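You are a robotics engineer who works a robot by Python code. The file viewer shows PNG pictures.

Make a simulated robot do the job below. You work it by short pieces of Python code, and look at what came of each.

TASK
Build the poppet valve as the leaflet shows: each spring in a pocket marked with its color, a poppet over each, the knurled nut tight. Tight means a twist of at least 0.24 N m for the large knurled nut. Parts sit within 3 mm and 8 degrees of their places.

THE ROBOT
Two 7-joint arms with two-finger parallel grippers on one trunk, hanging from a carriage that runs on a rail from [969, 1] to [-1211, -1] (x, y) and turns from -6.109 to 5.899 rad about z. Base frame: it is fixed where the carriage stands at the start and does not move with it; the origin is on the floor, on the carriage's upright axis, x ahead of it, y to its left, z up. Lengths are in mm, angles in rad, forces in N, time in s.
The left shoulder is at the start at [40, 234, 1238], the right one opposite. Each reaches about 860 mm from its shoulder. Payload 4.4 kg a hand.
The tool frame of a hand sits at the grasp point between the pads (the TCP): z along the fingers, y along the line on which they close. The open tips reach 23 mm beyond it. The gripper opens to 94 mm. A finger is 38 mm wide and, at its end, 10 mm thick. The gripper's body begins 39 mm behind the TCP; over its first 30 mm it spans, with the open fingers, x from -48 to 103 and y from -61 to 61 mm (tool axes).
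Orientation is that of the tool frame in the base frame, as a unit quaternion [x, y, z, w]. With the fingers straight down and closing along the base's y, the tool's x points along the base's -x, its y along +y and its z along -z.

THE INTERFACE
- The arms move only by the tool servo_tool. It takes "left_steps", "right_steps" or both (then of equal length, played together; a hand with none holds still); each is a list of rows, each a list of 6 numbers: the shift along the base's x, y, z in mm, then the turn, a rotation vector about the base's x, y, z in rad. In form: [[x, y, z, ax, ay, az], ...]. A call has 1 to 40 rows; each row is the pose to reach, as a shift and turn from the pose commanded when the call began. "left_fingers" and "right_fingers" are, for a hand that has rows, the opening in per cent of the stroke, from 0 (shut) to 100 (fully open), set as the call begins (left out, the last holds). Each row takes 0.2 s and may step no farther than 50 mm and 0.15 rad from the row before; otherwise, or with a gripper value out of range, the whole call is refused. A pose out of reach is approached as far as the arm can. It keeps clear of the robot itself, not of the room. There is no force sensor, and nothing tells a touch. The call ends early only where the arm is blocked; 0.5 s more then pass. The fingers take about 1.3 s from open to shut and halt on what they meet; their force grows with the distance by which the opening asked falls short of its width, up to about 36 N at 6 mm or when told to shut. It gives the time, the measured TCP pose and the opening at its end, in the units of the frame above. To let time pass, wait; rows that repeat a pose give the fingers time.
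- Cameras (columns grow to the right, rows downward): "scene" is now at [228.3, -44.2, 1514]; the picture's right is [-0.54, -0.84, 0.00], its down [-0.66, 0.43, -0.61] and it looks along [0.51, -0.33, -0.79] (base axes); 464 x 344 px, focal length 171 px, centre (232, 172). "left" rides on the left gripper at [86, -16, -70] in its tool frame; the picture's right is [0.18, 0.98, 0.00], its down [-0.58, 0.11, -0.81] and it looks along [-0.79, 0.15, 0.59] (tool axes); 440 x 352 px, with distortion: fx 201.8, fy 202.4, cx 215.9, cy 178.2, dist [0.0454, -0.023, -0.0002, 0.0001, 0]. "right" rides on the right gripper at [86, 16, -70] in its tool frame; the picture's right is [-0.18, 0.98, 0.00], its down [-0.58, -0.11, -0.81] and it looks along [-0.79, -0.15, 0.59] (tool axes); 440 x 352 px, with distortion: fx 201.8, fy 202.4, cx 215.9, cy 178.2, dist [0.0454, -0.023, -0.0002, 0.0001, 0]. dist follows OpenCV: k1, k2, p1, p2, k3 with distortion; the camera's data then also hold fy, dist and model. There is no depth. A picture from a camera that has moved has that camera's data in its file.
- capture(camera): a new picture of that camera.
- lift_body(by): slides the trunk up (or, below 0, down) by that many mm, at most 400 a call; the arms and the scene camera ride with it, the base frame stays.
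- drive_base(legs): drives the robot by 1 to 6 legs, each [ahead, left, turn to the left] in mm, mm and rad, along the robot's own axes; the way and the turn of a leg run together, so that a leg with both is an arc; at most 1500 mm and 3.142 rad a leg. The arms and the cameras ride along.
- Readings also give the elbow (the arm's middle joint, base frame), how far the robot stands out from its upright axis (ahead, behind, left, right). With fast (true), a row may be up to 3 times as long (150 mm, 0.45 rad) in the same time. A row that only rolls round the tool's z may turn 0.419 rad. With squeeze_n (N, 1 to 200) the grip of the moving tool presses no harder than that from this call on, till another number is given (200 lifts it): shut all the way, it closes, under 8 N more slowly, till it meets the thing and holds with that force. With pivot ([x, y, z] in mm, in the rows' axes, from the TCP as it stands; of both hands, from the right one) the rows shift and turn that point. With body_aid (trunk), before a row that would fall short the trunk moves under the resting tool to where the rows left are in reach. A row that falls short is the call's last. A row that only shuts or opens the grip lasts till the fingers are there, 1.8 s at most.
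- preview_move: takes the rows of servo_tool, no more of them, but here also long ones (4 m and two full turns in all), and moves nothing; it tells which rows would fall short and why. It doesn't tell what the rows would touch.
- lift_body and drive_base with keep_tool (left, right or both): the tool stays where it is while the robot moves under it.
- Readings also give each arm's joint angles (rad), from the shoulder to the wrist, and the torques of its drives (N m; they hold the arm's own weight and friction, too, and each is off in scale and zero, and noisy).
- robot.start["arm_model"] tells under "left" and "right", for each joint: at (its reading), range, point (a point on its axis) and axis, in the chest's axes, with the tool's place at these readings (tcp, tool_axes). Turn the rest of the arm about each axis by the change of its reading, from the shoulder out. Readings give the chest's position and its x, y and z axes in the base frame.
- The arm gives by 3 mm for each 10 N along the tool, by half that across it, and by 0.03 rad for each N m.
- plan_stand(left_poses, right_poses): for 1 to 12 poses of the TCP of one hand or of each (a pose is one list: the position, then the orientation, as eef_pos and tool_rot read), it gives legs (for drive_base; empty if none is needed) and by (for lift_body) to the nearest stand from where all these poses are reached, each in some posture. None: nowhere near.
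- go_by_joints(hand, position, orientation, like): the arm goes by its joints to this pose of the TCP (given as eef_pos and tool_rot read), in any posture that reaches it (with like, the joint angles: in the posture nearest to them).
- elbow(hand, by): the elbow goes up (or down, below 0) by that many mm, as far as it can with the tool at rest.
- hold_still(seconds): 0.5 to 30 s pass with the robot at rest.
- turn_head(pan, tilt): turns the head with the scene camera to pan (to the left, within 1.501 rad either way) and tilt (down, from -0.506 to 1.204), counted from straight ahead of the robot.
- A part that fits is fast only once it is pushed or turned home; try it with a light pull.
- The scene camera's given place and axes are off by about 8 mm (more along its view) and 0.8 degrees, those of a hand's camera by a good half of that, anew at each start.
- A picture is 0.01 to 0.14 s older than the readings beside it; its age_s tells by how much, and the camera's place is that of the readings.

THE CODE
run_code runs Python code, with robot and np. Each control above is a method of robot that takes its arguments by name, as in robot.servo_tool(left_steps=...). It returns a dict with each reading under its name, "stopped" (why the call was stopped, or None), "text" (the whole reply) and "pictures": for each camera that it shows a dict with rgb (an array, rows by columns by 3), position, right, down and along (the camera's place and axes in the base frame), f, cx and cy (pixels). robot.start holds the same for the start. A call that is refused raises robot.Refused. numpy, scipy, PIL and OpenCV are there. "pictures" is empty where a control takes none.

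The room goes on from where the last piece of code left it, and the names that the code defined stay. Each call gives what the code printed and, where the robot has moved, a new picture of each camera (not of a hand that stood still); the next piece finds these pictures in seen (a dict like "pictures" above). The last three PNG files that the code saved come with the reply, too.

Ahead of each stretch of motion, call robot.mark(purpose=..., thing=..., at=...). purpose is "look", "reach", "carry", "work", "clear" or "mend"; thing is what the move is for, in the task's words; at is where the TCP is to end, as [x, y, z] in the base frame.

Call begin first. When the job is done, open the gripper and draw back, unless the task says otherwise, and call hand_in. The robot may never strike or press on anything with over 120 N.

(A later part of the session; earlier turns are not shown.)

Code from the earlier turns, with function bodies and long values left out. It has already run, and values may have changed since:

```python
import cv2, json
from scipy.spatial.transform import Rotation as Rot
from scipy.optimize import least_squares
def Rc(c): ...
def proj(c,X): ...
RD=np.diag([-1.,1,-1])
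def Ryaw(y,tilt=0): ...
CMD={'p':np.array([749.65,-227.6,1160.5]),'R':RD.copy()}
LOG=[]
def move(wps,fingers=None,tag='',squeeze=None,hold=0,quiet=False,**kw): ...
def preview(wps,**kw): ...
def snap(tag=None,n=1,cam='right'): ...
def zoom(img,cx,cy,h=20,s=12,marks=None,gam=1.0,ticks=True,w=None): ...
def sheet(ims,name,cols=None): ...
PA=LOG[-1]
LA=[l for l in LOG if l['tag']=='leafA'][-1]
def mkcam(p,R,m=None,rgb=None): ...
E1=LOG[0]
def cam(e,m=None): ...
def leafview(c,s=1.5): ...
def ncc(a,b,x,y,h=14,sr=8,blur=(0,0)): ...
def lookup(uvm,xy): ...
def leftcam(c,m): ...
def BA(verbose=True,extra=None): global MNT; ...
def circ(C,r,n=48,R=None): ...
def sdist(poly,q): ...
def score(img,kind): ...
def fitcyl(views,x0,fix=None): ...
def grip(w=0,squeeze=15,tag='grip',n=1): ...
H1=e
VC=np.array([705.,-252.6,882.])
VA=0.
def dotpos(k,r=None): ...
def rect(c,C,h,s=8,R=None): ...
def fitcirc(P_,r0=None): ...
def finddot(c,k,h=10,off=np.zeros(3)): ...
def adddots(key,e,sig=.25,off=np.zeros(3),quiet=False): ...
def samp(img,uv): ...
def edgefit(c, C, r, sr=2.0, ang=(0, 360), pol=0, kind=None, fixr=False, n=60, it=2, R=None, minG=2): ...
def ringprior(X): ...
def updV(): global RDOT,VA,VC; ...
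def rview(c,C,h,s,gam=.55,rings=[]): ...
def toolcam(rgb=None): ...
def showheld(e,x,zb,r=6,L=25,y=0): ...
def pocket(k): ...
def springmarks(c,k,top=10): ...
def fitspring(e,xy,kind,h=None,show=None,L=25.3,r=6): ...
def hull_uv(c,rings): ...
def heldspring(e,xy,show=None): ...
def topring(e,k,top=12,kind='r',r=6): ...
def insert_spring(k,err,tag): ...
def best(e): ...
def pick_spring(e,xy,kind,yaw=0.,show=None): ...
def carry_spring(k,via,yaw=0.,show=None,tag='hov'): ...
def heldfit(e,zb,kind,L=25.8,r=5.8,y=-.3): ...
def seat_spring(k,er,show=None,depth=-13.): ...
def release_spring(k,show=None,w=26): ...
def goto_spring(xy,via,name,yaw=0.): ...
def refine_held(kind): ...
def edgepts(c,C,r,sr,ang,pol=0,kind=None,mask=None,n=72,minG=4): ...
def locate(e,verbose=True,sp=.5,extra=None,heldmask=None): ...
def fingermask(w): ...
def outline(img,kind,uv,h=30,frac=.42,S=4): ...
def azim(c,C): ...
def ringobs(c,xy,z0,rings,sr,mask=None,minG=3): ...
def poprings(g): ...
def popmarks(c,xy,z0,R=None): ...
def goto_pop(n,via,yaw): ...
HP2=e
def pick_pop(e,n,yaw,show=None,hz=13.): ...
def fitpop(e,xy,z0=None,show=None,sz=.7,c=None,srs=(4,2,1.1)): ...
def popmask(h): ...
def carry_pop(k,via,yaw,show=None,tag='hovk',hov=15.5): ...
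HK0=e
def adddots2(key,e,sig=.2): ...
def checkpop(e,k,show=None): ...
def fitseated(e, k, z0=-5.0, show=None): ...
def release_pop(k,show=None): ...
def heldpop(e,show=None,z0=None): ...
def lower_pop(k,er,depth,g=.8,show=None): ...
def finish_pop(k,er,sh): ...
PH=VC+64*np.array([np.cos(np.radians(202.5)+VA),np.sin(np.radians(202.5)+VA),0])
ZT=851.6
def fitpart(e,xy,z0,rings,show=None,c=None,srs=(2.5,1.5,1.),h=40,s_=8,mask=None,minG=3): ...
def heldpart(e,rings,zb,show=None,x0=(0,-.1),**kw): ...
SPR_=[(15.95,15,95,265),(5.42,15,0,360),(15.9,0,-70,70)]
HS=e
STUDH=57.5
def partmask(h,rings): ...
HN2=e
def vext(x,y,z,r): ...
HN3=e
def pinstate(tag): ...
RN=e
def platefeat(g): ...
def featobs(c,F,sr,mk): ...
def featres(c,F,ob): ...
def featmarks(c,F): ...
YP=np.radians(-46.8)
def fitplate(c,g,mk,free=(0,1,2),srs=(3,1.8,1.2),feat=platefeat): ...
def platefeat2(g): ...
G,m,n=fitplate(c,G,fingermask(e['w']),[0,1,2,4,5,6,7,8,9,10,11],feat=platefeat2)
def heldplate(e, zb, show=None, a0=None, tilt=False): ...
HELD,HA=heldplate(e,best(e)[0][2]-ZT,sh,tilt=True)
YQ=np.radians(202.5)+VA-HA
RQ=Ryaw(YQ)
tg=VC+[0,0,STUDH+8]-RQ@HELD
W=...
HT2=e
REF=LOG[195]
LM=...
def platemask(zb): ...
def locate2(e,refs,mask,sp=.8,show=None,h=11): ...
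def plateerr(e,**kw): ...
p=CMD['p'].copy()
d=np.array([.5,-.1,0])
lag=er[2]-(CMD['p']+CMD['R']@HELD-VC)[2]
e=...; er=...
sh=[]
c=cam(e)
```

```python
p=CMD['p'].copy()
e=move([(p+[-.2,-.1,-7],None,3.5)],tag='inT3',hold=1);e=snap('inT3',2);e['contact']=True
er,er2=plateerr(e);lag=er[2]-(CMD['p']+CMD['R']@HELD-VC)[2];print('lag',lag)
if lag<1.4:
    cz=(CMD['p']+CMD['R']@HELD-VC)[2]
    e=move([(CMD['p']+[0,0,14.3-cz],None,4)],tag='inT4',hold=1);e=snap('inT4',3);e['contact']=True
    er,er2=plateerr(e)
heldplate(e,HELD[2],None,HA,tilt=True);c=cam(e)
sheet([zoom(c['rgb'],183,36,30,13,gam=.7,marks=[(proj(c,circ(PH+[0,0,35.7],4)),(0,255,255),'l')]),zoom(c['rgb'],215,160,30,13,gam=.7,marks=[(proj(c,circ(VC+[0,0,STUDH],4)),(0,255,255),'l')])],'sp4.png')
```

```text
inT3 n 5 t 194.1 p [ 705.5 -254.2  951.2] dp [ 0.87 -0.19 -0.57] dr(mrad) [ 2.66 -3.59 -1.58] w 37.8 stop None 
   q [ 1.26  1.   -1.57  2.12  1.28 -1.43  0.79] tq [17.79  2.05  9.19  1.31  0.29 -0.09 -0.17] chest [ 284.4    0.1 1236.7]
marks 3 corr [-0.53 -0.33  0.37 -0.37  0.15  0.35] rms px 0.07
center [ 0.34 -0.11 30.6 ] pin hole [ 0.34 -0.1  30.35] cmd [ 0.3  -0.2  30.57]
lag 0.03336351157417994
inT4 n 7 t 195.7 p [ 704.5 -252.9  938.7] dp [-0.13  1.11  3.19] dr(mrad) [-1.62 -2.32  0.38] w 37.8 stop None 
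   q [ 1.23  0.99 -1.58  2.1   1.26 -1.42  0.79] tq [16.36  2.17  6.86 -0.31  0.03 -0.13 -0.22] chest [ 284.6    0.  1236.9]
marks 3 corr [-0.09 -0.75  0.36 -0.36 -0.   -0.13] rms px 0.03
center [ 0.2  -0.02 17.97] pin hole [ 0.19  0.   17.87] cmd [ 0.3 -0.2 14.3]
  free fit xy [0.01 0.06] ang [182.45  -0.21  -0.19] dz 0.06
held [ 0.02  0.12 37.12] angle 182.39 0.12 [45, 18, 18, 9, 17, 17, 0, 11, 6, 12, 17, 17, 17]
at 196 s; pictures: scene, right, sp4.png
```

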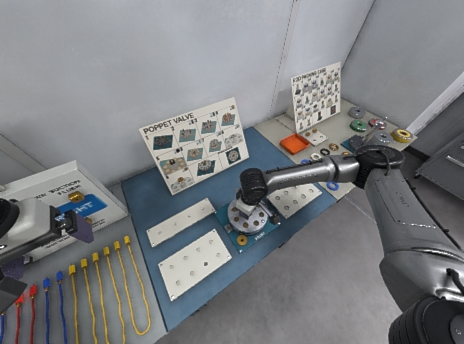

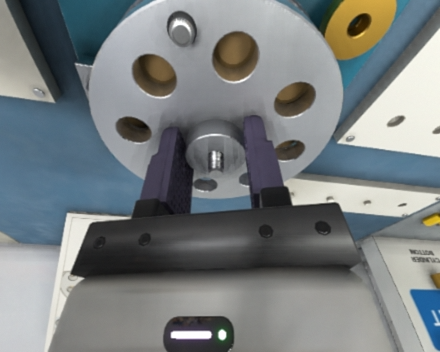

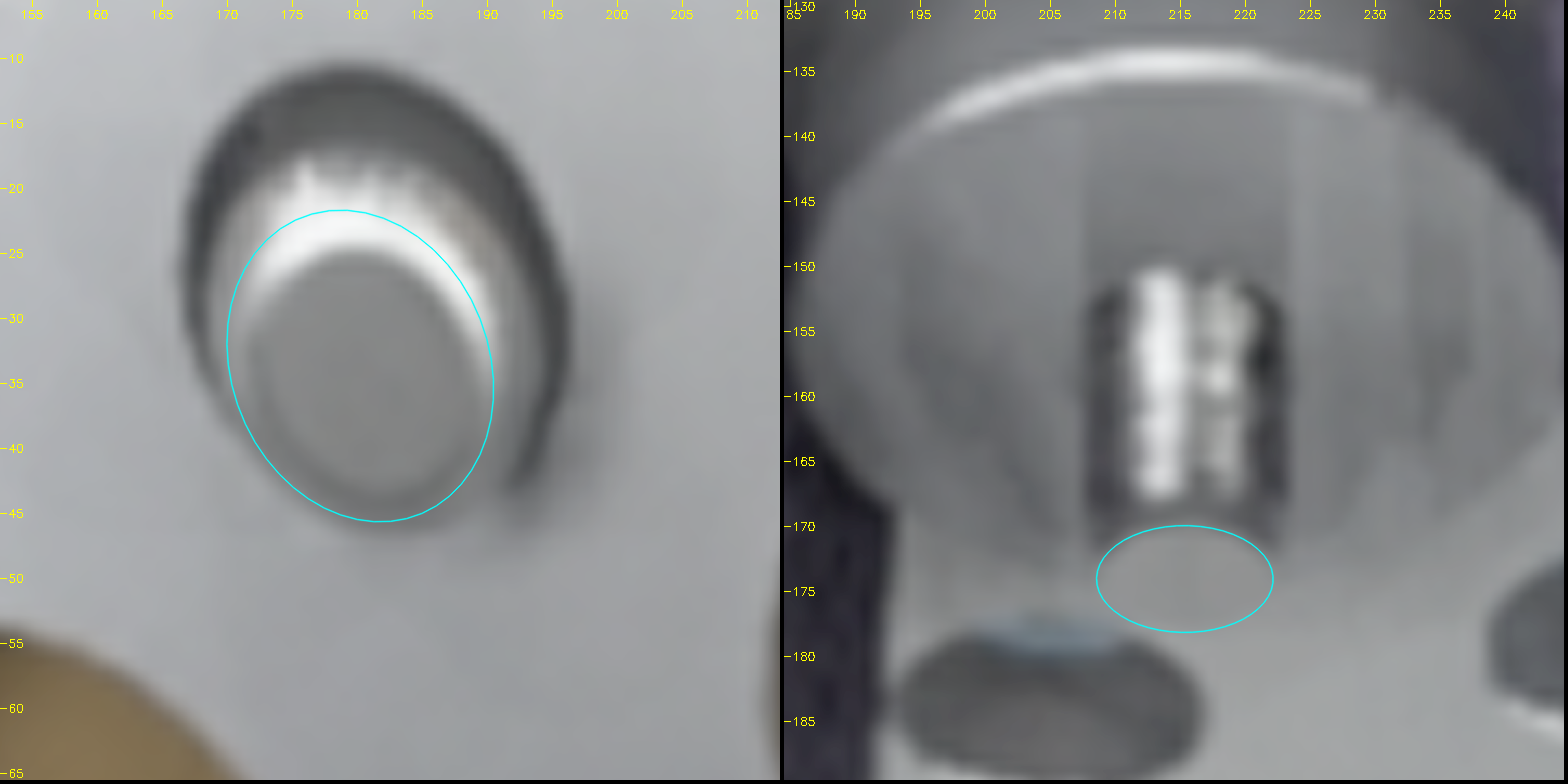

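```python
robot.mark(purpose="clear",thing="seat plate",at=[705,-254,975])
e=move([(CMD['p']+[0,0,2.8],None,5)],tag='easeT',quiet=True)
e=grip(46,None,'relT');e=snap('relT',3);RT=e
p,R=locate2(e,[REF,LOG[197],H1],platemask(HELD[2]+1),sp=.5);c=cam(e)
g=G.copy();g[:3]=[VC[0],VC[1],np.radians(202.45)];g[3]=VC[2]+30-ZT
g,m,n=fitplate(c,g,fingermask(e['w']),[0,1,2,3],feat=platefeat2);print('plate',g[:2]-VC[:2],np.degrees(g[2]),'top above body',g[3]+ZT-VC[2],m,n)
for l in (HN2,HN3,RN):
    cc=cam(l);a=azim(cc,VC)
    for z in (15,16,17):
        o=edgefit(cc,VC+[0,0,z],15.9,ang=(a+200,a+290) if l is not RN else (a+100,a+170),fixr=True);print(l['tag'],z,None if o is None else (o[0]-VC,o[2:]))
WS=np.array([834.8,-302.8,853.]);ims=[]
for l in([l for l in LOG if l['tag']=='relp'][0],HK0,HS,HP2):
    ims.append(rview(cam(l),WS,18,11,gam=.9));print(azim(cam(l),WS),cam(l)['position']-WS)
sheet(ims,'ws.png',2)
```

```text
relT n 1 t 196.9 p [ 705.4 -252.7  938.7] dp [0.77 1.31 0.39] dr(mrad) [-1.27 -4.29  0.38] w 45.6 stop None 
   q [ 1.23  0.99 -1.58  2.1   1.26 -1.42  0.79] tq [15.45  2.3   6.97  1.06  0.33 -0.14 -0.16] chest [ 284.9   -0.1 1236.7]
marks 3 corr [-0.17 -0.22 -0.03 -0.45  0.12  0.05] rms px 0.05
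plate [ 0.21 -0.17] 202.49936387730517 top above body 30.038608191997923 0.14 [44, 24, 22, 10, 17, 15, 0, 14, 8, 10, 17, 17, 17]
hovN2 15 (array([ 0.47, -0.3 , 15.  ]), (0.7333333333333333, 14))
hovN2 16 (array([-0.79, -0.47, 16.  ]), (0.7333333333333333, 14))
hovN2 17 (array([-2.39, -0.62, 17.  ]), (0.7333333333333333, 14))
hovN3 15 (array([ 1.32, -0.4 , 15.  ]), (0.75, 15))
hovN3 16 (array([-0.05, -0.6 , 16.  ]), (0.75, 15))
hovN3 17 (array([-1.39, -0.83, 17.  ]), (0.6875, 15))
relN 15 (array([ 2.05,  0.07, 15.  ]), (0.6666666666666666, 8))
relN 16 (array([ 1.13,  0.53, 16.  ]), (0.6666666666666666, 8))
relN 17 (array([-0.93,  0.37, 17.  ]), (0.5555555555555556, 8))
Traceback (most recent call last):
  File "code103", line 14, in <module>
    ims.append(rview(cam(l),WS,18,11,gam=.9));print(azim(cam(l),WS),cam(l)['position']-WS)
                     ~~~^^^
  File "code16", line 10, in cam
    return mkcam(p,R,m,e['pic']['rgb'])
                       ~~~~~~~~^^^^^^^
TypeError: 'NoneType' object is not subscriptable
at 197 s; pictures: scene, right
```

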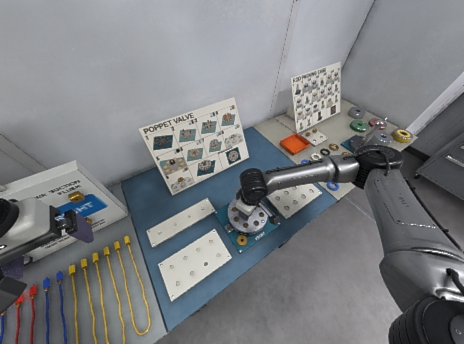

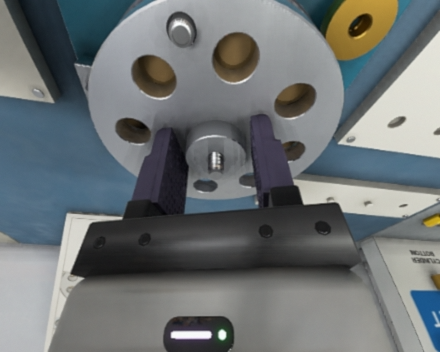

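```python
def LT(tag): return [l for l in LOG if l['tag']==tag and l['pic'] is not None]
WS=np.array([834.8,-302.8,853.]);ims=[]
for l in(LT('relp')[0],HK0,HS,HP2,LT('gp')[0],LT('rel')[-1]):
    ims.append(rview(cam(l),WS,18,11,gam=.9));print(round(azim(cam(l),WS)),cam(l)['position']-WS)
sheet(ims,'ws.png',3)
NC=np.array([641.5,-183.5,872.]);ims=[]
for l in(LT('rel')[1],LT('hov')[1],RN,LT('hovk')[3],LT('hovP')[1],LT('hovp')[0]):
    cc=cam(l);print(l['tag'],round(azim(cc,NC)),cc['position']-NC);ims.append(zoom(cc['rgb'],*proj(cc,NC),42,5,gam=.8))
sheet(ims,'nut.png',3)
```

```text
114 [-62.98 141.32 137.03]
113 [-61.29 141.54 155.99]
106 [-17.84  64.06 122.81]
14 [ 58.38  15.05 128.9 ]
13 [ 57.69  13.24 107.85]
171 [-187.05   29.08  132.32]
rel -147 [-81.87 -54.09 112.58]
hov -147 [-82.12 -52.38 119.54]
relN -139 [-88.79 -77.19 129.24]
hovk -121 [-51.59 -87.25 138.22]
hovP -177 [-151.88   -8.93  110.19]
hovp 145 [-151.33  104.37  111.8 ]
at 197 s; pictures: ws.png, nut.png
```

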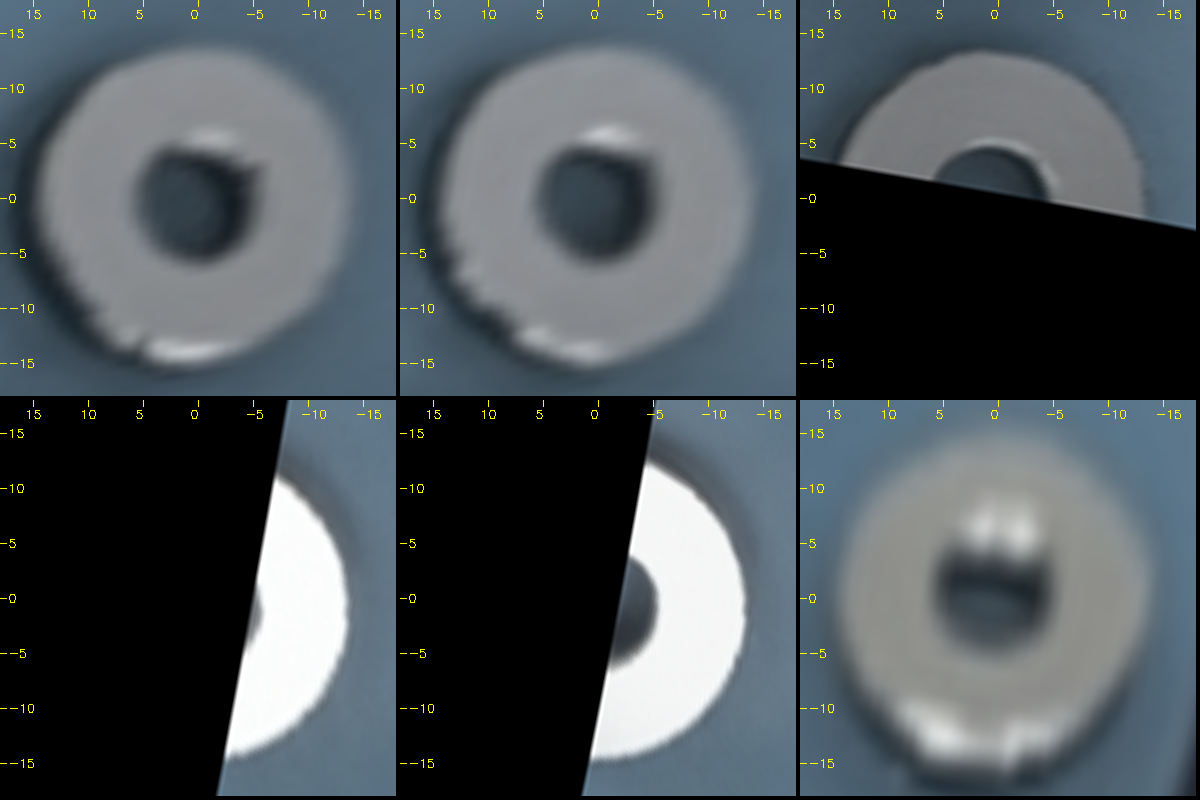

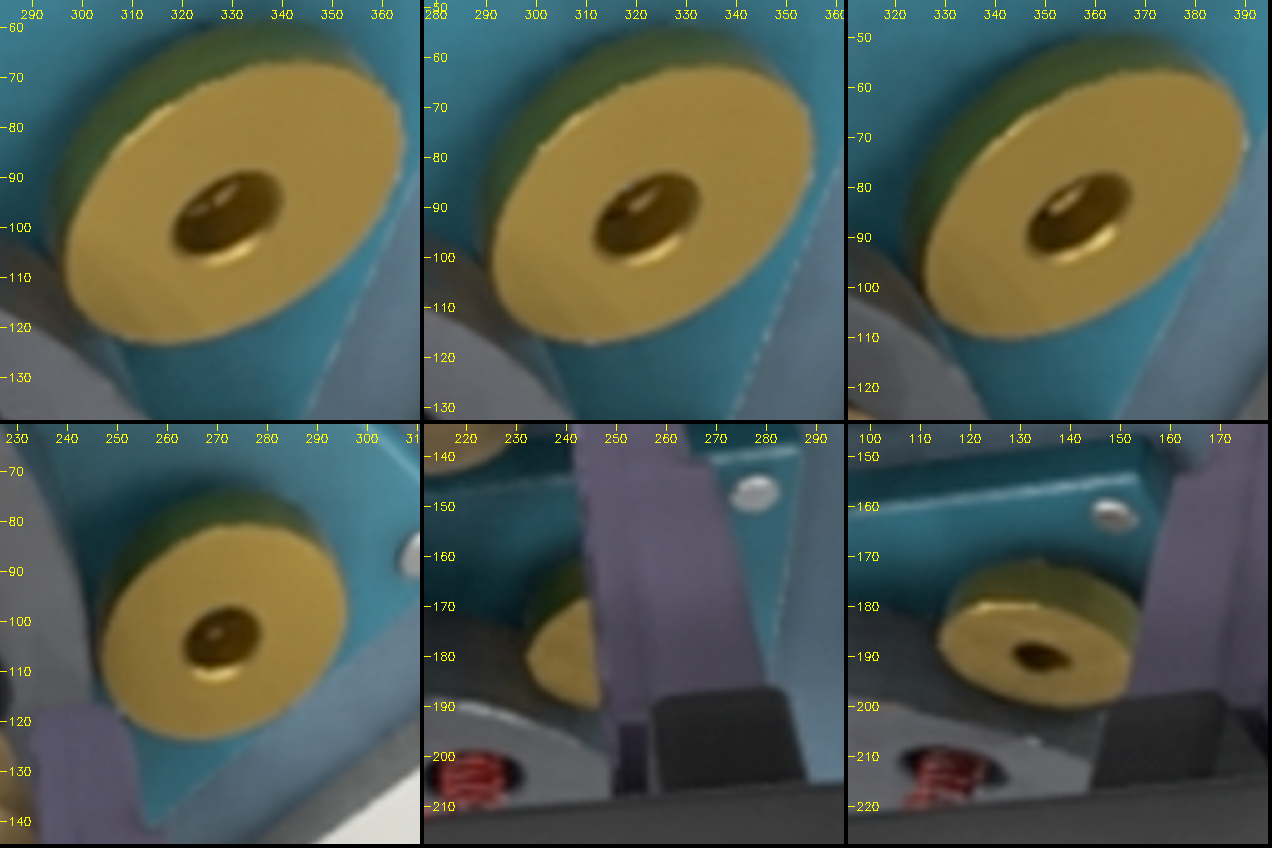

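```python
ZT0=850.3;YW=np.radians(158)
WXY=np.array([834.2,-302.3])
robot.mark(purpose="reach",thing="washer",at=[WXY[0],WXY[1],874])
p=CMD['p']
W=[([p[0],p[1],974],None,22),([770,-278,975],Ryaw(np.radians(95))),([*WXY,940],Ryaw(YW)),([*WXY,893],None,22)]
preview(W,w=.14)
e=move(W,tag='hovW',hold=1,w=.14);e=snap('hovW',3);HW=e
WR=[(13.9,3,100,260),(5.5,3,-80,80),(13.9,3,-80,80)]
sh=[]
for z in(849.5,850.3,851): print(fitpart(e,WXY,z,WR,sh if z==850.3 else None,h=30,s_=14))
sheet(sh,'ws2.png')
```

```text
every row is in reach
hovW n 23 t 201.7 p [ 833.7 -304.3  892.3] dp [-0.5 -2.  -0.7] dr(mrad) [6.65 2.78 1.73] w 45.6 stop None 
   q [ 1.29  0.84 -1.67  1.55  1.39 -1.26 -2.01] tq [20.15  1.94  7.93  0.34  0.3  -0.12 -0.13] chest [ 284.9   -0.1 1236.2]
(array([ 832.7 , -301.02,  849.5 ]), np.float64(0.2), [(32, 0.2), (32, 0.1), (32, 0.1)])
(array([ 833.23, -301.37,  850.3 ]), np.float64(0.1), [(32, 0.1), (32, 0.11), (32, 0.1)])
(array([ 833.72, -301.7 ,  851.  ]), np.float64(0.1), [(32, 0.0), (32, 0.1), (32, 0.0)])
at 202 s; pictures: scene, right, ws2.png
```

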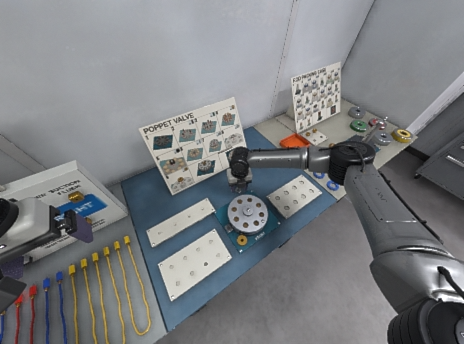

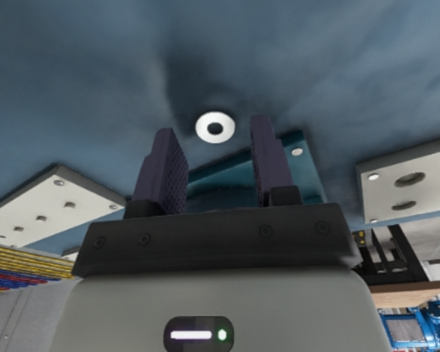

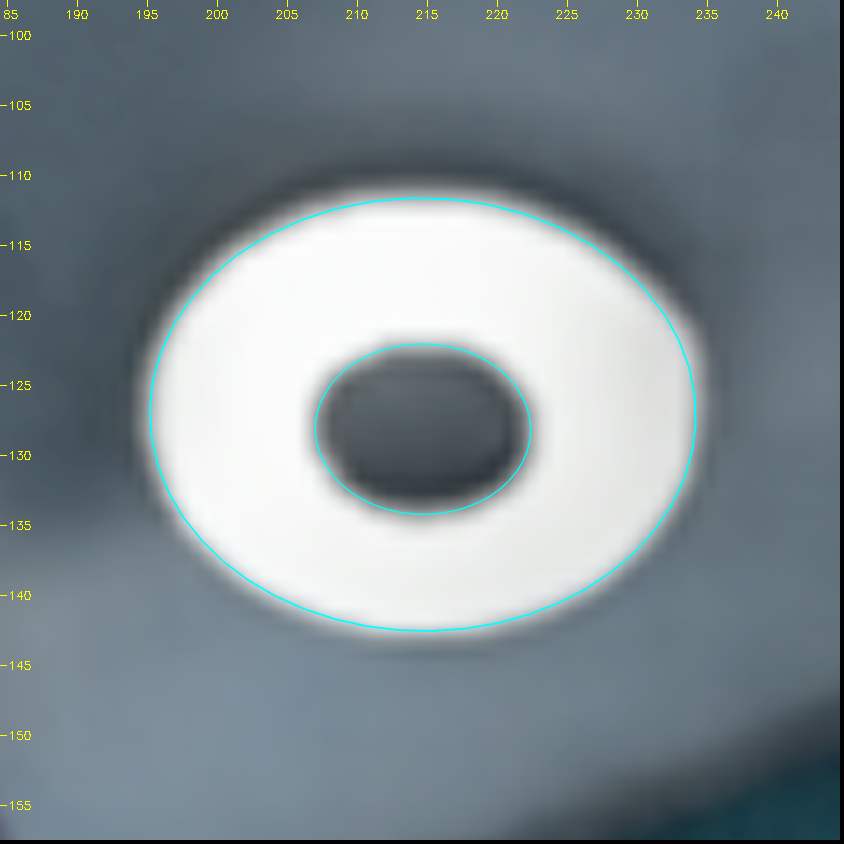

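```python
off=best(HW)[0]-CMD['p'];tg=np.array([833.8-.5*off[0],-301.8-.5*off[1],873.9])
e=move([(tg+[0,0,5],None,10),(tg,None,4)],fingers=36,tag='dnW',hold=1)
e=grip(0,20);e=snap('gW',3);GW=e
WR=[(14,3.5,100,260),(5.6,3.5,-80,80),(14,3.5,-80,80)]
sh=[];HELD=heldpart(e,WR,best(e)[0][2]-850.5,sh,h=30,s_=14);sheet(sh,'ws2.png')
```

```text
dnW n 5 t 202.8 p [ 834.7 -302.   873. ] dp [ 0.9  -0.35 -0.9 ] dr(mrad) [6.65 2.78 1.73] w 35.4 stop None 
   q [ 1.27  0.82 -1.69  1.51  1.38 -1.22 -2.01] tq [20.04  1.52  7.59 -0.07  0.39 -0.08 -0.18] chest [ 285.2   -0.6 1238.7]
grip n 1 t 203.9 p [ 834.6 -302.   873.1] dp [ 0.8  -0.35 -0.8 ] dr(mrad) [6.65 2.78 1.73] w 27.1 stop None 
   q [ 1.27  0.82 -1.69  1.51  1.38 -1.22 -2.02] tq [20.18  1.96  7.35  0.29  0.33 -0.14 -0.15] chest [ 285.1   -0.7 1238.7]
held [ 0.11  0.03 23.31] 0.18 [(19, -0.17), (32, -0.17), (19, 0.11)]
at 204 s; pictures: scene, right, ws2.png
```

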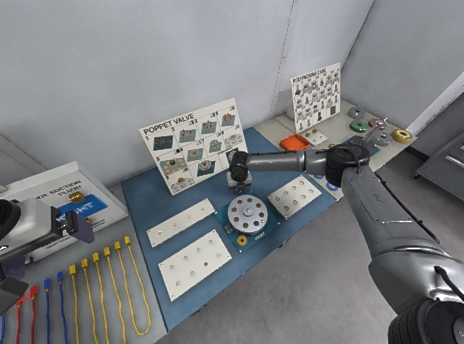

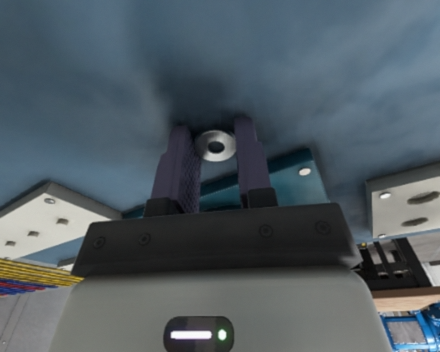

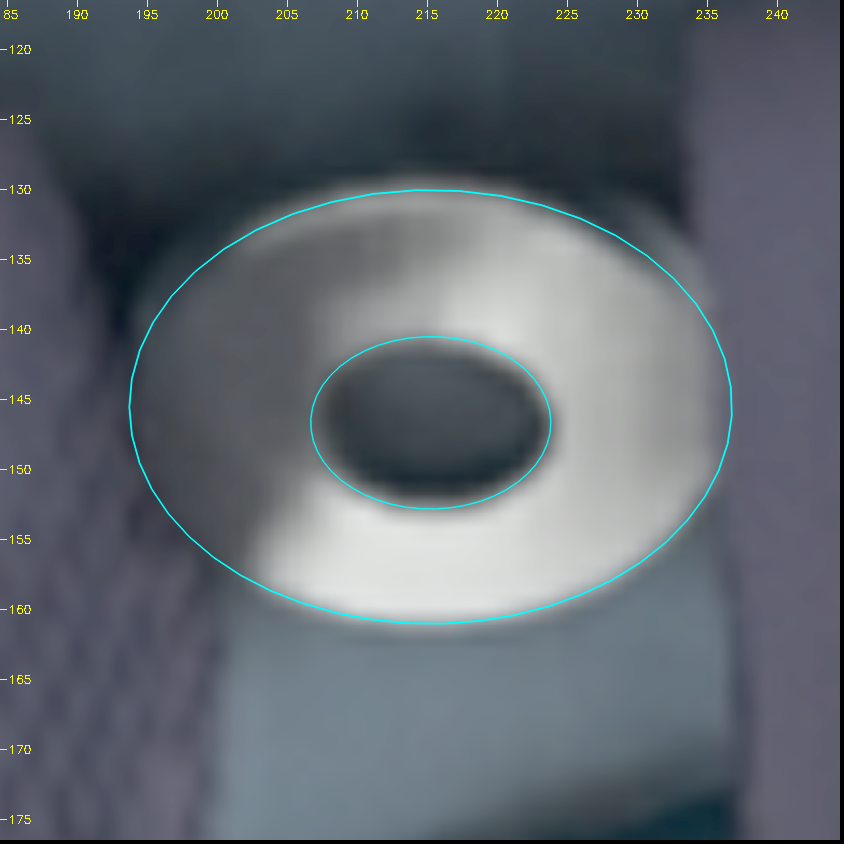

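```python
GP=G.copy();GP[:4]=[VC[0]+.2,VC[1]-.17,np.radians(202.5),VC[2]+30.04-ZT]
def platefeat3(g):
    F=platefeat2(g);return [F[0]]+F[4:12]
def locate3(e,mask=None,sp=.6,verbose=True):
    p0,R0_=best(e);e.pop('ba',None);mk=fingermask(e['w']+1)
    if mask is not None: mk=mk|mask
    cm=lambda d:mkcam(p0+d[:3],Rot.from_rotvec(d[3:6]/1000).as_matrix()@R0_,rgb=e['pic']['rgb']);d=np.zeros(6);F=platefeat3(GP)
    for sr in(2.5,1.2):
        ob=featobs(cm(d),F,sr,mk)
        s=least_squares(lambda d:np.r_[featres(cm(d),F,ob)/.35,d[:3]/sp,d[3:]/2],d,loss='cauchy',f_scale=1.5);d=s.x
    e['ba']=(p0+d[:3],Rot.from_rotvec(d[3:6]/1000).as_matrix()@R0_)
    if verbose: print('plate pts',sum(len(o) for o in ob),'corr',d,'med',round(.35*np.median(abs(s.fun[:-6])),2))
    return e['ba']
YW2=np.radians(55);R2=Ryaw(YW2);tg=VC+[0,0,STUDH+4]-R2@HELD
robot.mark(purpose="carry",thing="washer",at=list(VC+[0,0,44.5]-R2@HELD))
p=CMD['p']
W=[([p[0],p[1],890],None,10),([p[0],p[1],945],None,30),([790,-287,985],Ryaw(np.radians(128))),(tg+[8,-3,16],Ryaw(YW2+.08)),(tg+[0,0,13],R2,15),(tg,None,10)]
preview(W,w=.14)
e=move(W,tag='hovW2',hold=1,w=.14);e=snap('hovW2',3);HW2=e
sh=[];h=heldpart(e,WR,HELD[2],sh,h=30,s_=11)
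p,R=locate3(e,partmask(HELD,WR));er=p+R@h-VC;print('err',er);c=cam(e)
sh.append(zoom(c['rgb'],215,135,30,11,gam=.8,marks=[(proj(c,circ(VC+[0,0,z],r)),(0,255,0),'l') for z,r in((44,5.3),(STUDH,4))]));sheet(sh,'ws2.png')
```

```text
every row is in reach
hovW2 n 20 t 208.1 p [ 703.8 -254.   968.6] dp [-0.65 -0.34 -0.3 ] dr(mrad) [-1.77 -0.92 -4.02] w 27.1 stop None 
   q [ 1.32  1.01 -1.6   2.14  1.33 -1.44  0.19] tq [15.46  1.56  7.27  0.85  0.31 -0.1  -0.21] chest [ 285.    -0.8 1238.4]
held [ 0.2  -0.17 23.31] 0.23 [(18, -0.2), (29, -0.37), (15, 0.04)]
plate pts 130 corr [-0.67 -0.59  1.29 -1.88  1.47 -0.48] med 0.1
err [-0.77 -1.15 62.72]
at 208 s; pictures: scene, right, ws2.png
```

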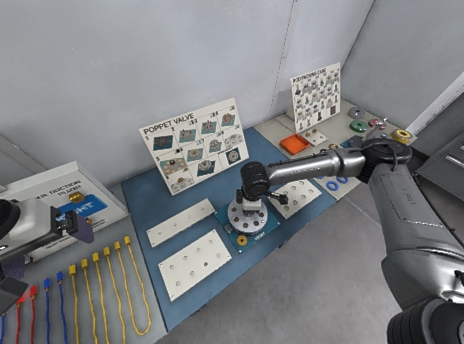

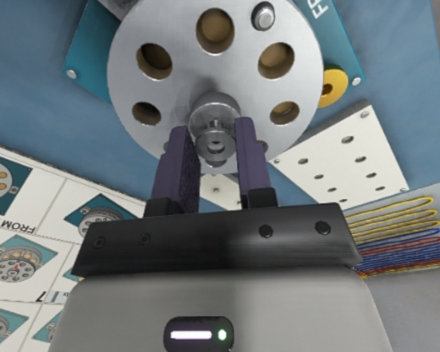

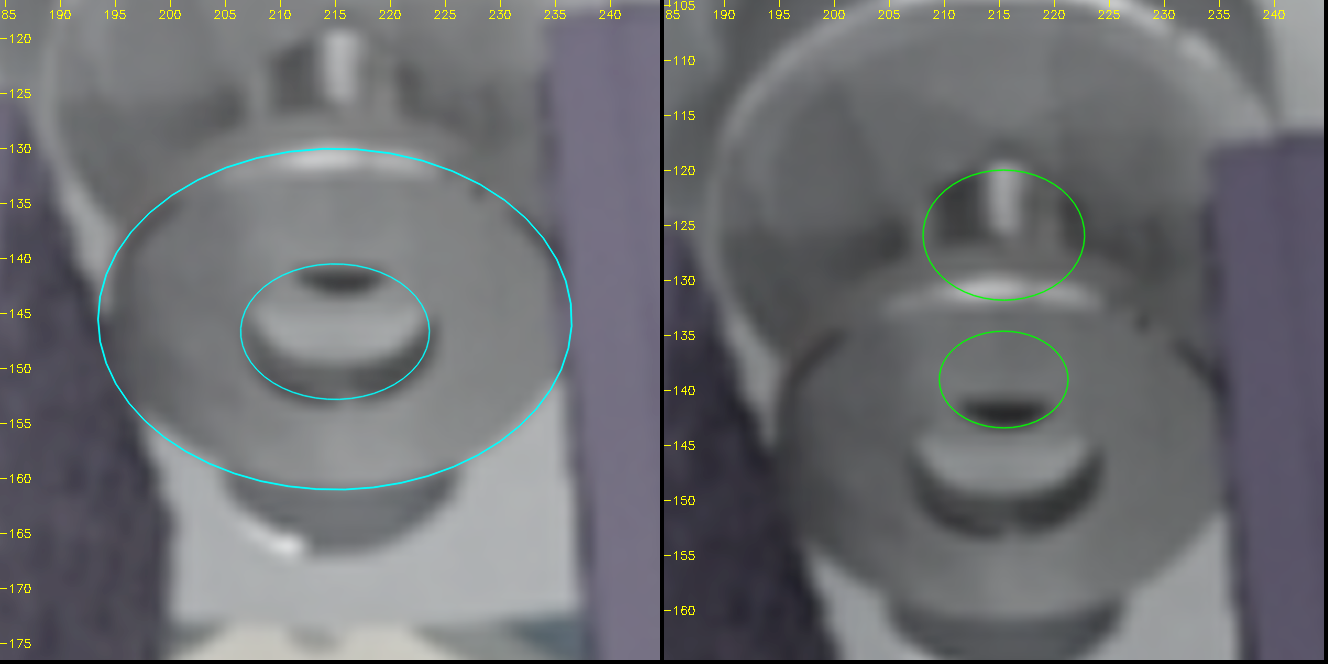

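```python
p=CMD['p'].copy();d=np.array([.4,.8,0])
e=move([(p+d+[0,0,-2],None,3),(p+d+[0,0,-16.7],None,4)],tag='inW',hold=1);e=snap('inW',3);e['contact']=True
sh=[];h=heldpart(e,[WR[0],WR[2]],HELD[2],sh,h=30,s_=11)
p,R=locate3(e,partmask(HELD,WR),sp=.8);er=p+R@h-VC;print('err',er,'cmd',CMD['p']+R2@HELD-VC);sheet(sh,'ws2.png')
```

```text
inW n 7 t 209.6 p [ 704.5 -254.6  952. ] dp [-0.35 -1.74 -0.2 ] dr(mrad) [-3.62  2.63 -1.32] w 27.1 stop None 
   q [ 1.29  0.99 -1.62  2.12  1.29 -1.42  0.19] tq [15.61  1.16  7.24  0.71  0.26  0.28 -0.18] chest [ 284.9   -1.  1238.5]
held [-0.27 -0.03 23.31] 0.11 [(7, -0.51), (15, -0.07)]
plate pts 144 corr [-0.38  0.08  0.75 -0.72  0.82 -0.7 ] med 0.11
err [ 0.15  0.33 45.9 ] cmd [ 0.4  0.8 44.8]
at 210 s; pictures: scene, right, ws2.png
```

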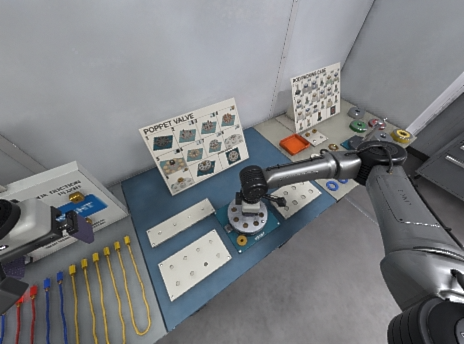

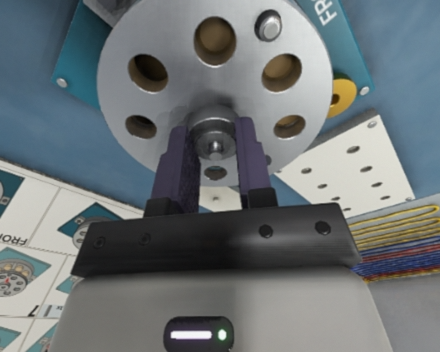

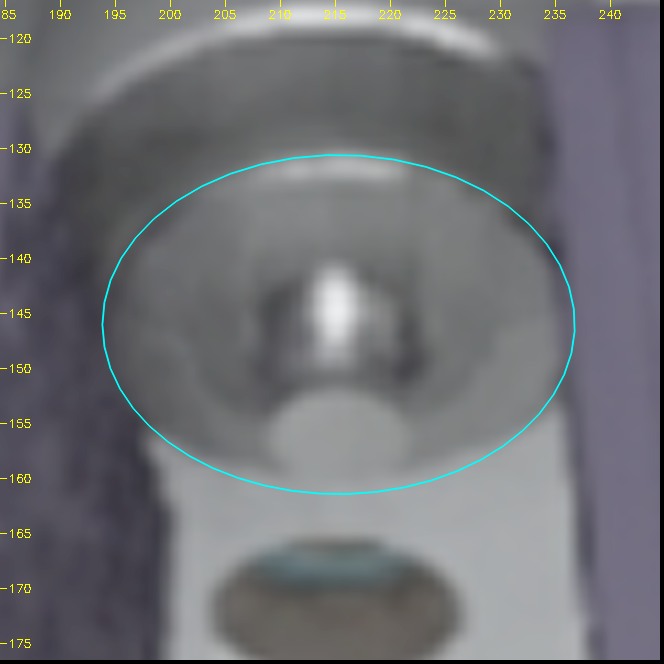

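```python
robot.mark(purpose="clear",thing="washer",at=[705,-254,975])
e=grip(45,None,'relW');e=snap('relW',3);RW=e
p,R=locate3(e,partmask(HELD,WR));c=cam(e);sh=[]
WR2=[(13.9,0,100,150),(13.9,0,210,260),(13.9,0,-90,90)]
for z in(47,48,49): print(z,fitpart(e,VC,VC[2]+z,WR2,sh if z==48 else None,h=36,s_=10)[0]-VC)
a=azim(c,VC)
for z in(43,44): print('hub',z,edgefit(c,VC+[0,0,z],18.8,ang=(a-70,a+70),fixr=True)[0]-VC)
# nut: x,y,top z,R,thickness,bore
def nutfeat(g): return [([g[0],g[1],g[2]],g[3],-80,80),([g[0],g[1],g[2]],g[3],100,260),([g[0],g[1],g[2]-g[4]],g[3],-60,60),([g[0],g[1],g[2]],g[5],-85,85)]
NG=np.array([641.5,-183.5,872,18,10,5.8]);vs=[LT('rel')[1],LT('hov')[1],RN,LT('hovk')[3],LT('hovp')[0],HN3,LT('hov')[0],LT('hovk')[2]]
for l in vs:
    if l['tag']!='hovp': locate(l,False)
cs_=[cam(l) for l in vs]
for sr in(3,1.6,1.1):
    obs=[featobs(c_,nutfeat(NG),sr,fingermask(l['w'])) for c_,l in zip(cs_,vs)]
    s=least_squares(lambda g:np.concatenate([featres(c_,nutfeat(g),o) for c_,o in zip(cs_,obs)]),NG,loss='cauchy',f_scale=.4);NG=s.x
    print(NG,np.median(abs(s.fun)))
print('from valve centre',np.hypot(*(NG[:2]-VC[:2])),np.degrees(np.arctan2(NG[1]-VC[1],NG[0]-VC[0])))
sh.append(zoom(cs_[0]['rgb'],*proj(cs_[0],NG[:3]),45,8,marks=featmarks(cs_[0],nutfeat(NG))));sheet(sh,'ws3.png')
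```

```text
relW n 1 t 210.6 p [ 705.3 -252.4  952.7] dp [0.45 0.46 0.5 ] dr(mrad) [-1.77 -0.92  0.46] w 45.1 stop None 
   q [ 1.29  0.99 -1.62  2.11  1.29 -1.42  0.19] tq [15.6   2.03  7.07  0.87  0.4  -0.17 -0.19] chest [ 285.1   -0.7 1238.5]
plate pts 143 corr [ 0.14  0.14  1.03 -1.45  1.69 -0.98] med 0.11
47 [ 0.6   0.95 47.  ]
48 [-0.05  0.25 48.  ]
49 [-0.63 -0.4  49.  ]
hub 43 [ 1.58  0.93 43.  ]
hub 44 [ 0.9   0.53 44.  ]
[ 640.   -184.09  876.62   17.72    9.68    5.68] 0.1992240061141679
[ 639.84 -184.2   876.98   17.7     9.46    5.73] 0.15022150456375627
[ 639.85 -184.19  876.97   17.7     9.41    5.74] 0.1141296762575168
from valve centre 94.86319768618667 132.85174032214803
at 211 s; pictures: scene, right, ws3.png
```

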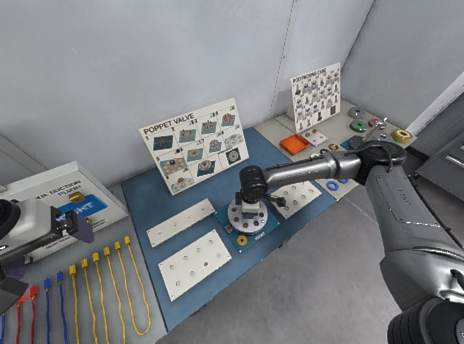

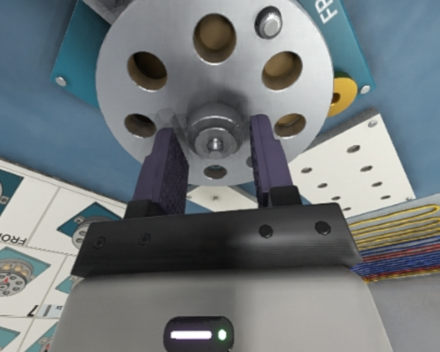

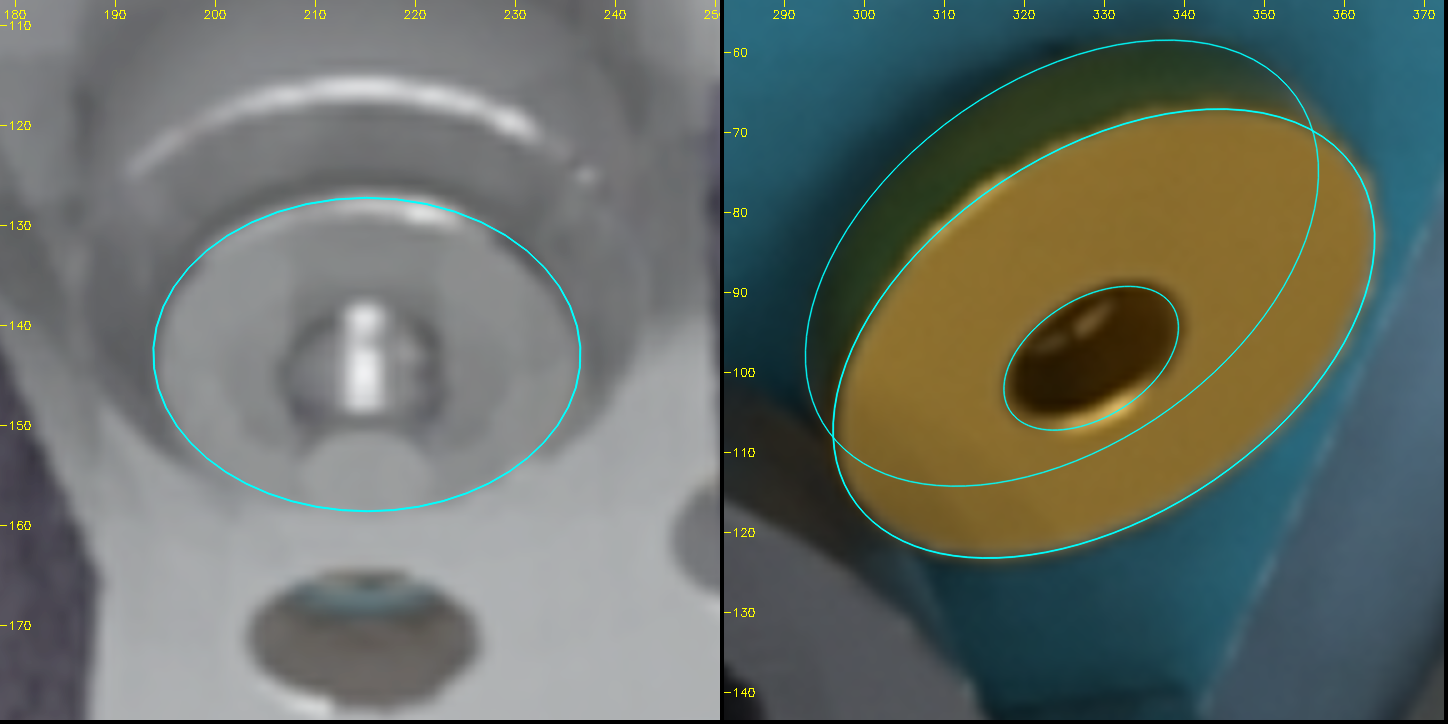

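```python
ims=[]
for i,l in enumerate(LOG):
    if l['pic'] is None: continue
    cc=cam(l);d=cc['position']-NG[:3];el=np.degrees(np.arctan2(d[2],np.hypot(d[0],d[1])));uv=proj(cc,NG[:3]);Y=-d@Rc(cc)
    if el<27 and np.hypot(Y[0],Y[1])<1.3*Y[2] and 5<uv[0]<435 and 5<uv[1]<300 and not fingermask(l['w'])[int(uv[1]),int(uv[0])] and np.linalg.norm(d)<330 and 100<azim(cc,NG[:3])%360<260:
        print(i,l['tag'],round(el),round(np.linalg.norm(d)),round(azim(cc,NG[:3])))
        ims.append(zoom(cc['rgb'],*uv,26,9,gam=.7,w=32,marks=[(proj(cc,circ([NG[0],NG[1],862],10)),(255,0,0),'l')]))
sheet(ims[:6],'nut2.png',3)
sheet([zoom(PA['pic']['rgb'][::-1,::-1].copy(),439-322,351-178,22,16),zoom(LT('Agrip')[0]['pic']['rgb'][::-1,::-1].copy(),439-350,351-222,22,16)],'nut3.png')
```

```text
34 C1 24 268 121
37 g 20 259 122
48 g 26 202 145
56 hovp 25 257 131
59 g 21 251 131
at 211 s; pictures: nut2.png, nut3.png
```

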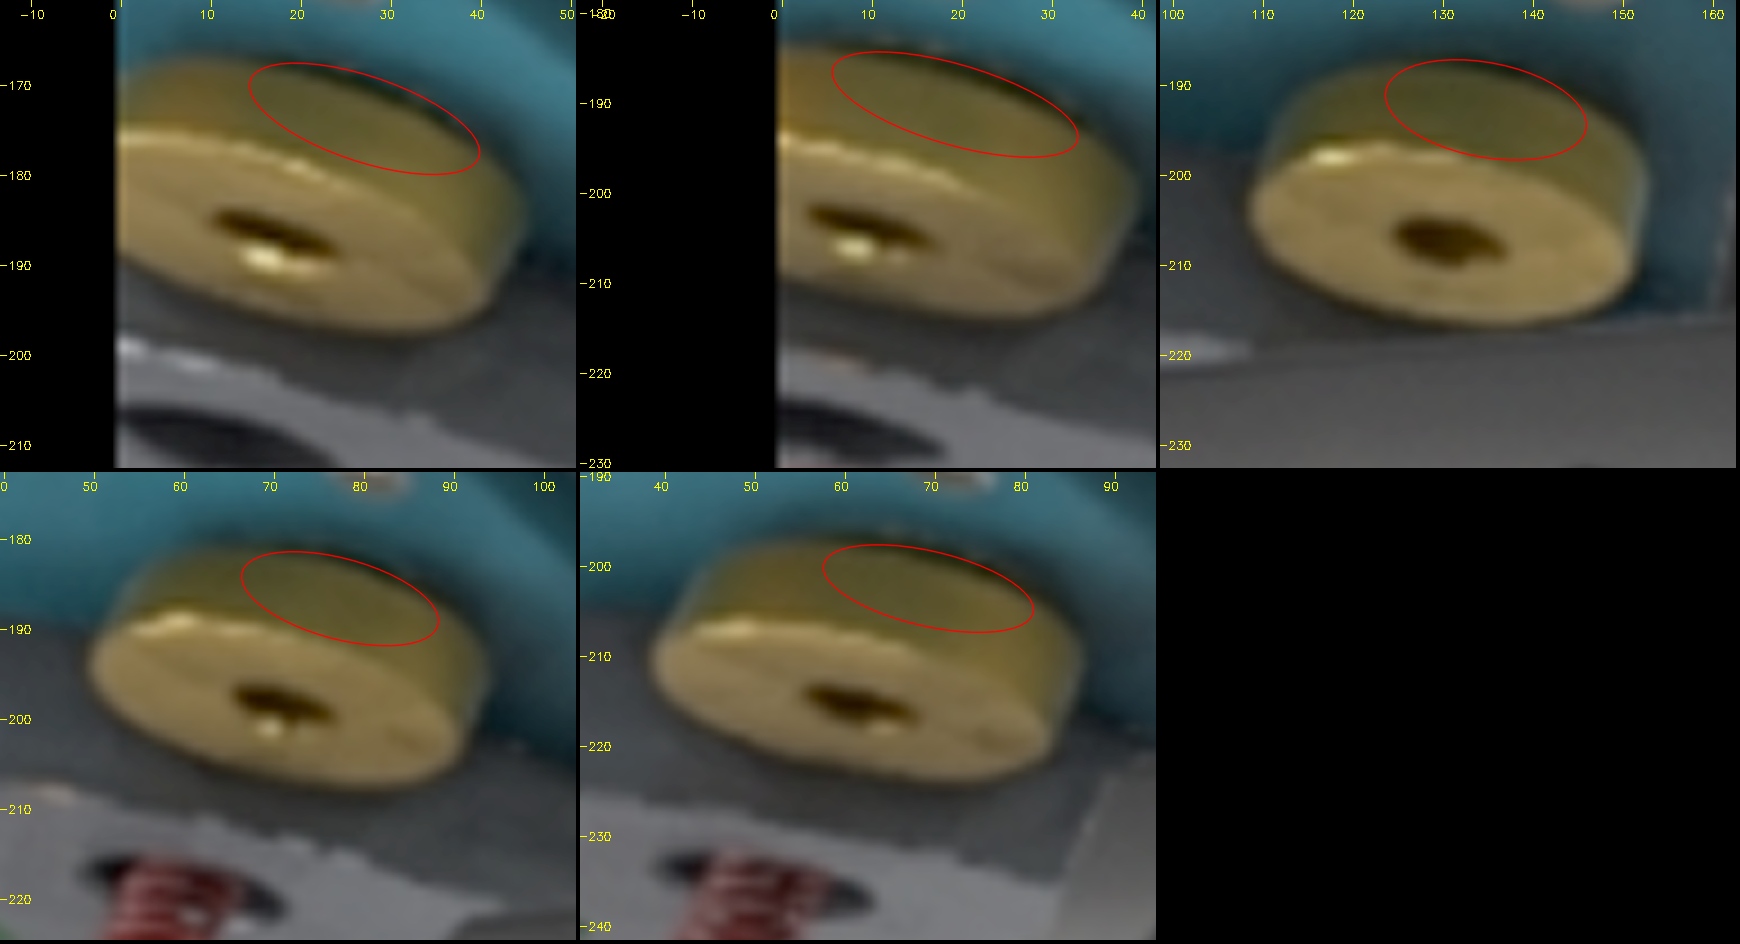

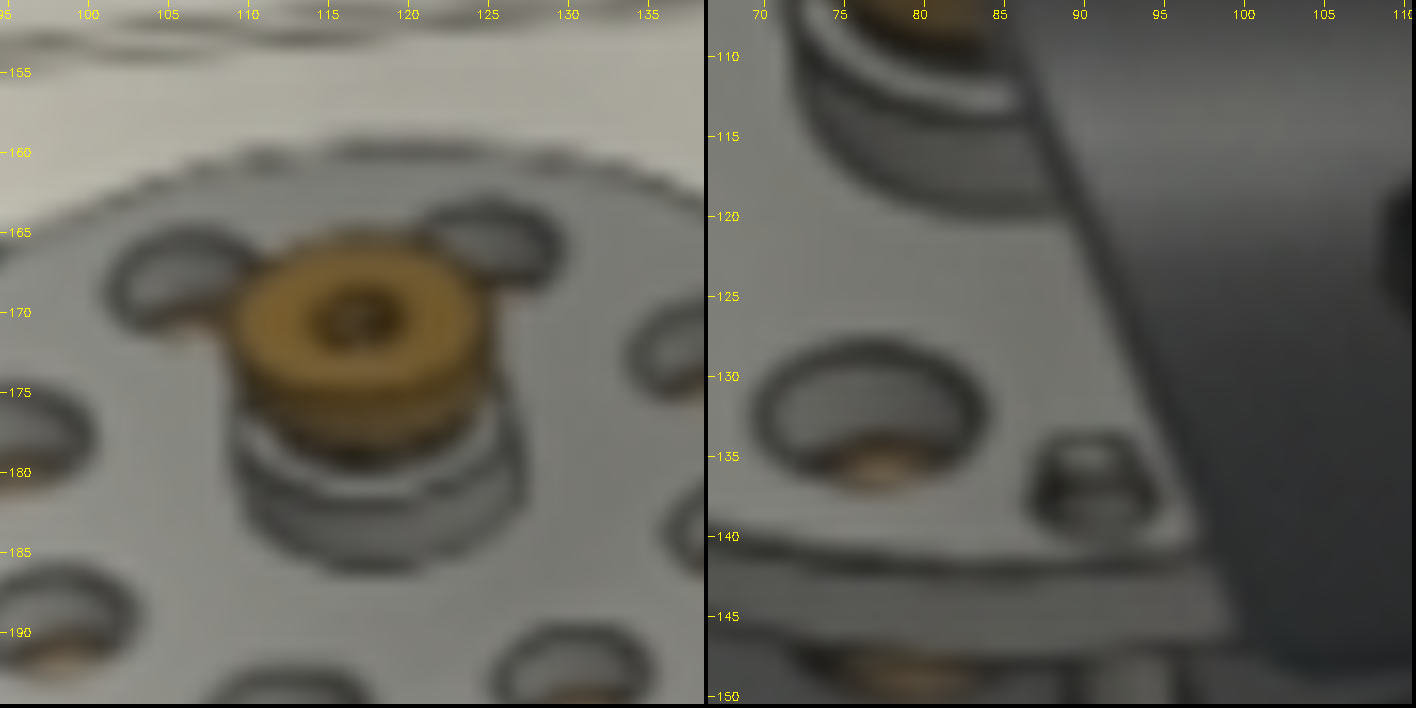

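```python
sheet([zoom(PA['pic']['rgb'],270,195,24,12,gam=.5,w=30),zoom(LA['pic']['rgb'],350,190,24,12,gam=.5,w=30),zoom(PA['pic']['rgb'],152,205,24,12,gam=.5,w=30),zoom(E1['pic']['rgb'],92,215,24,12,gam=.5,w=30)],'kn.png',2)
```

```text
at 211 s; pictures: kn.png
```

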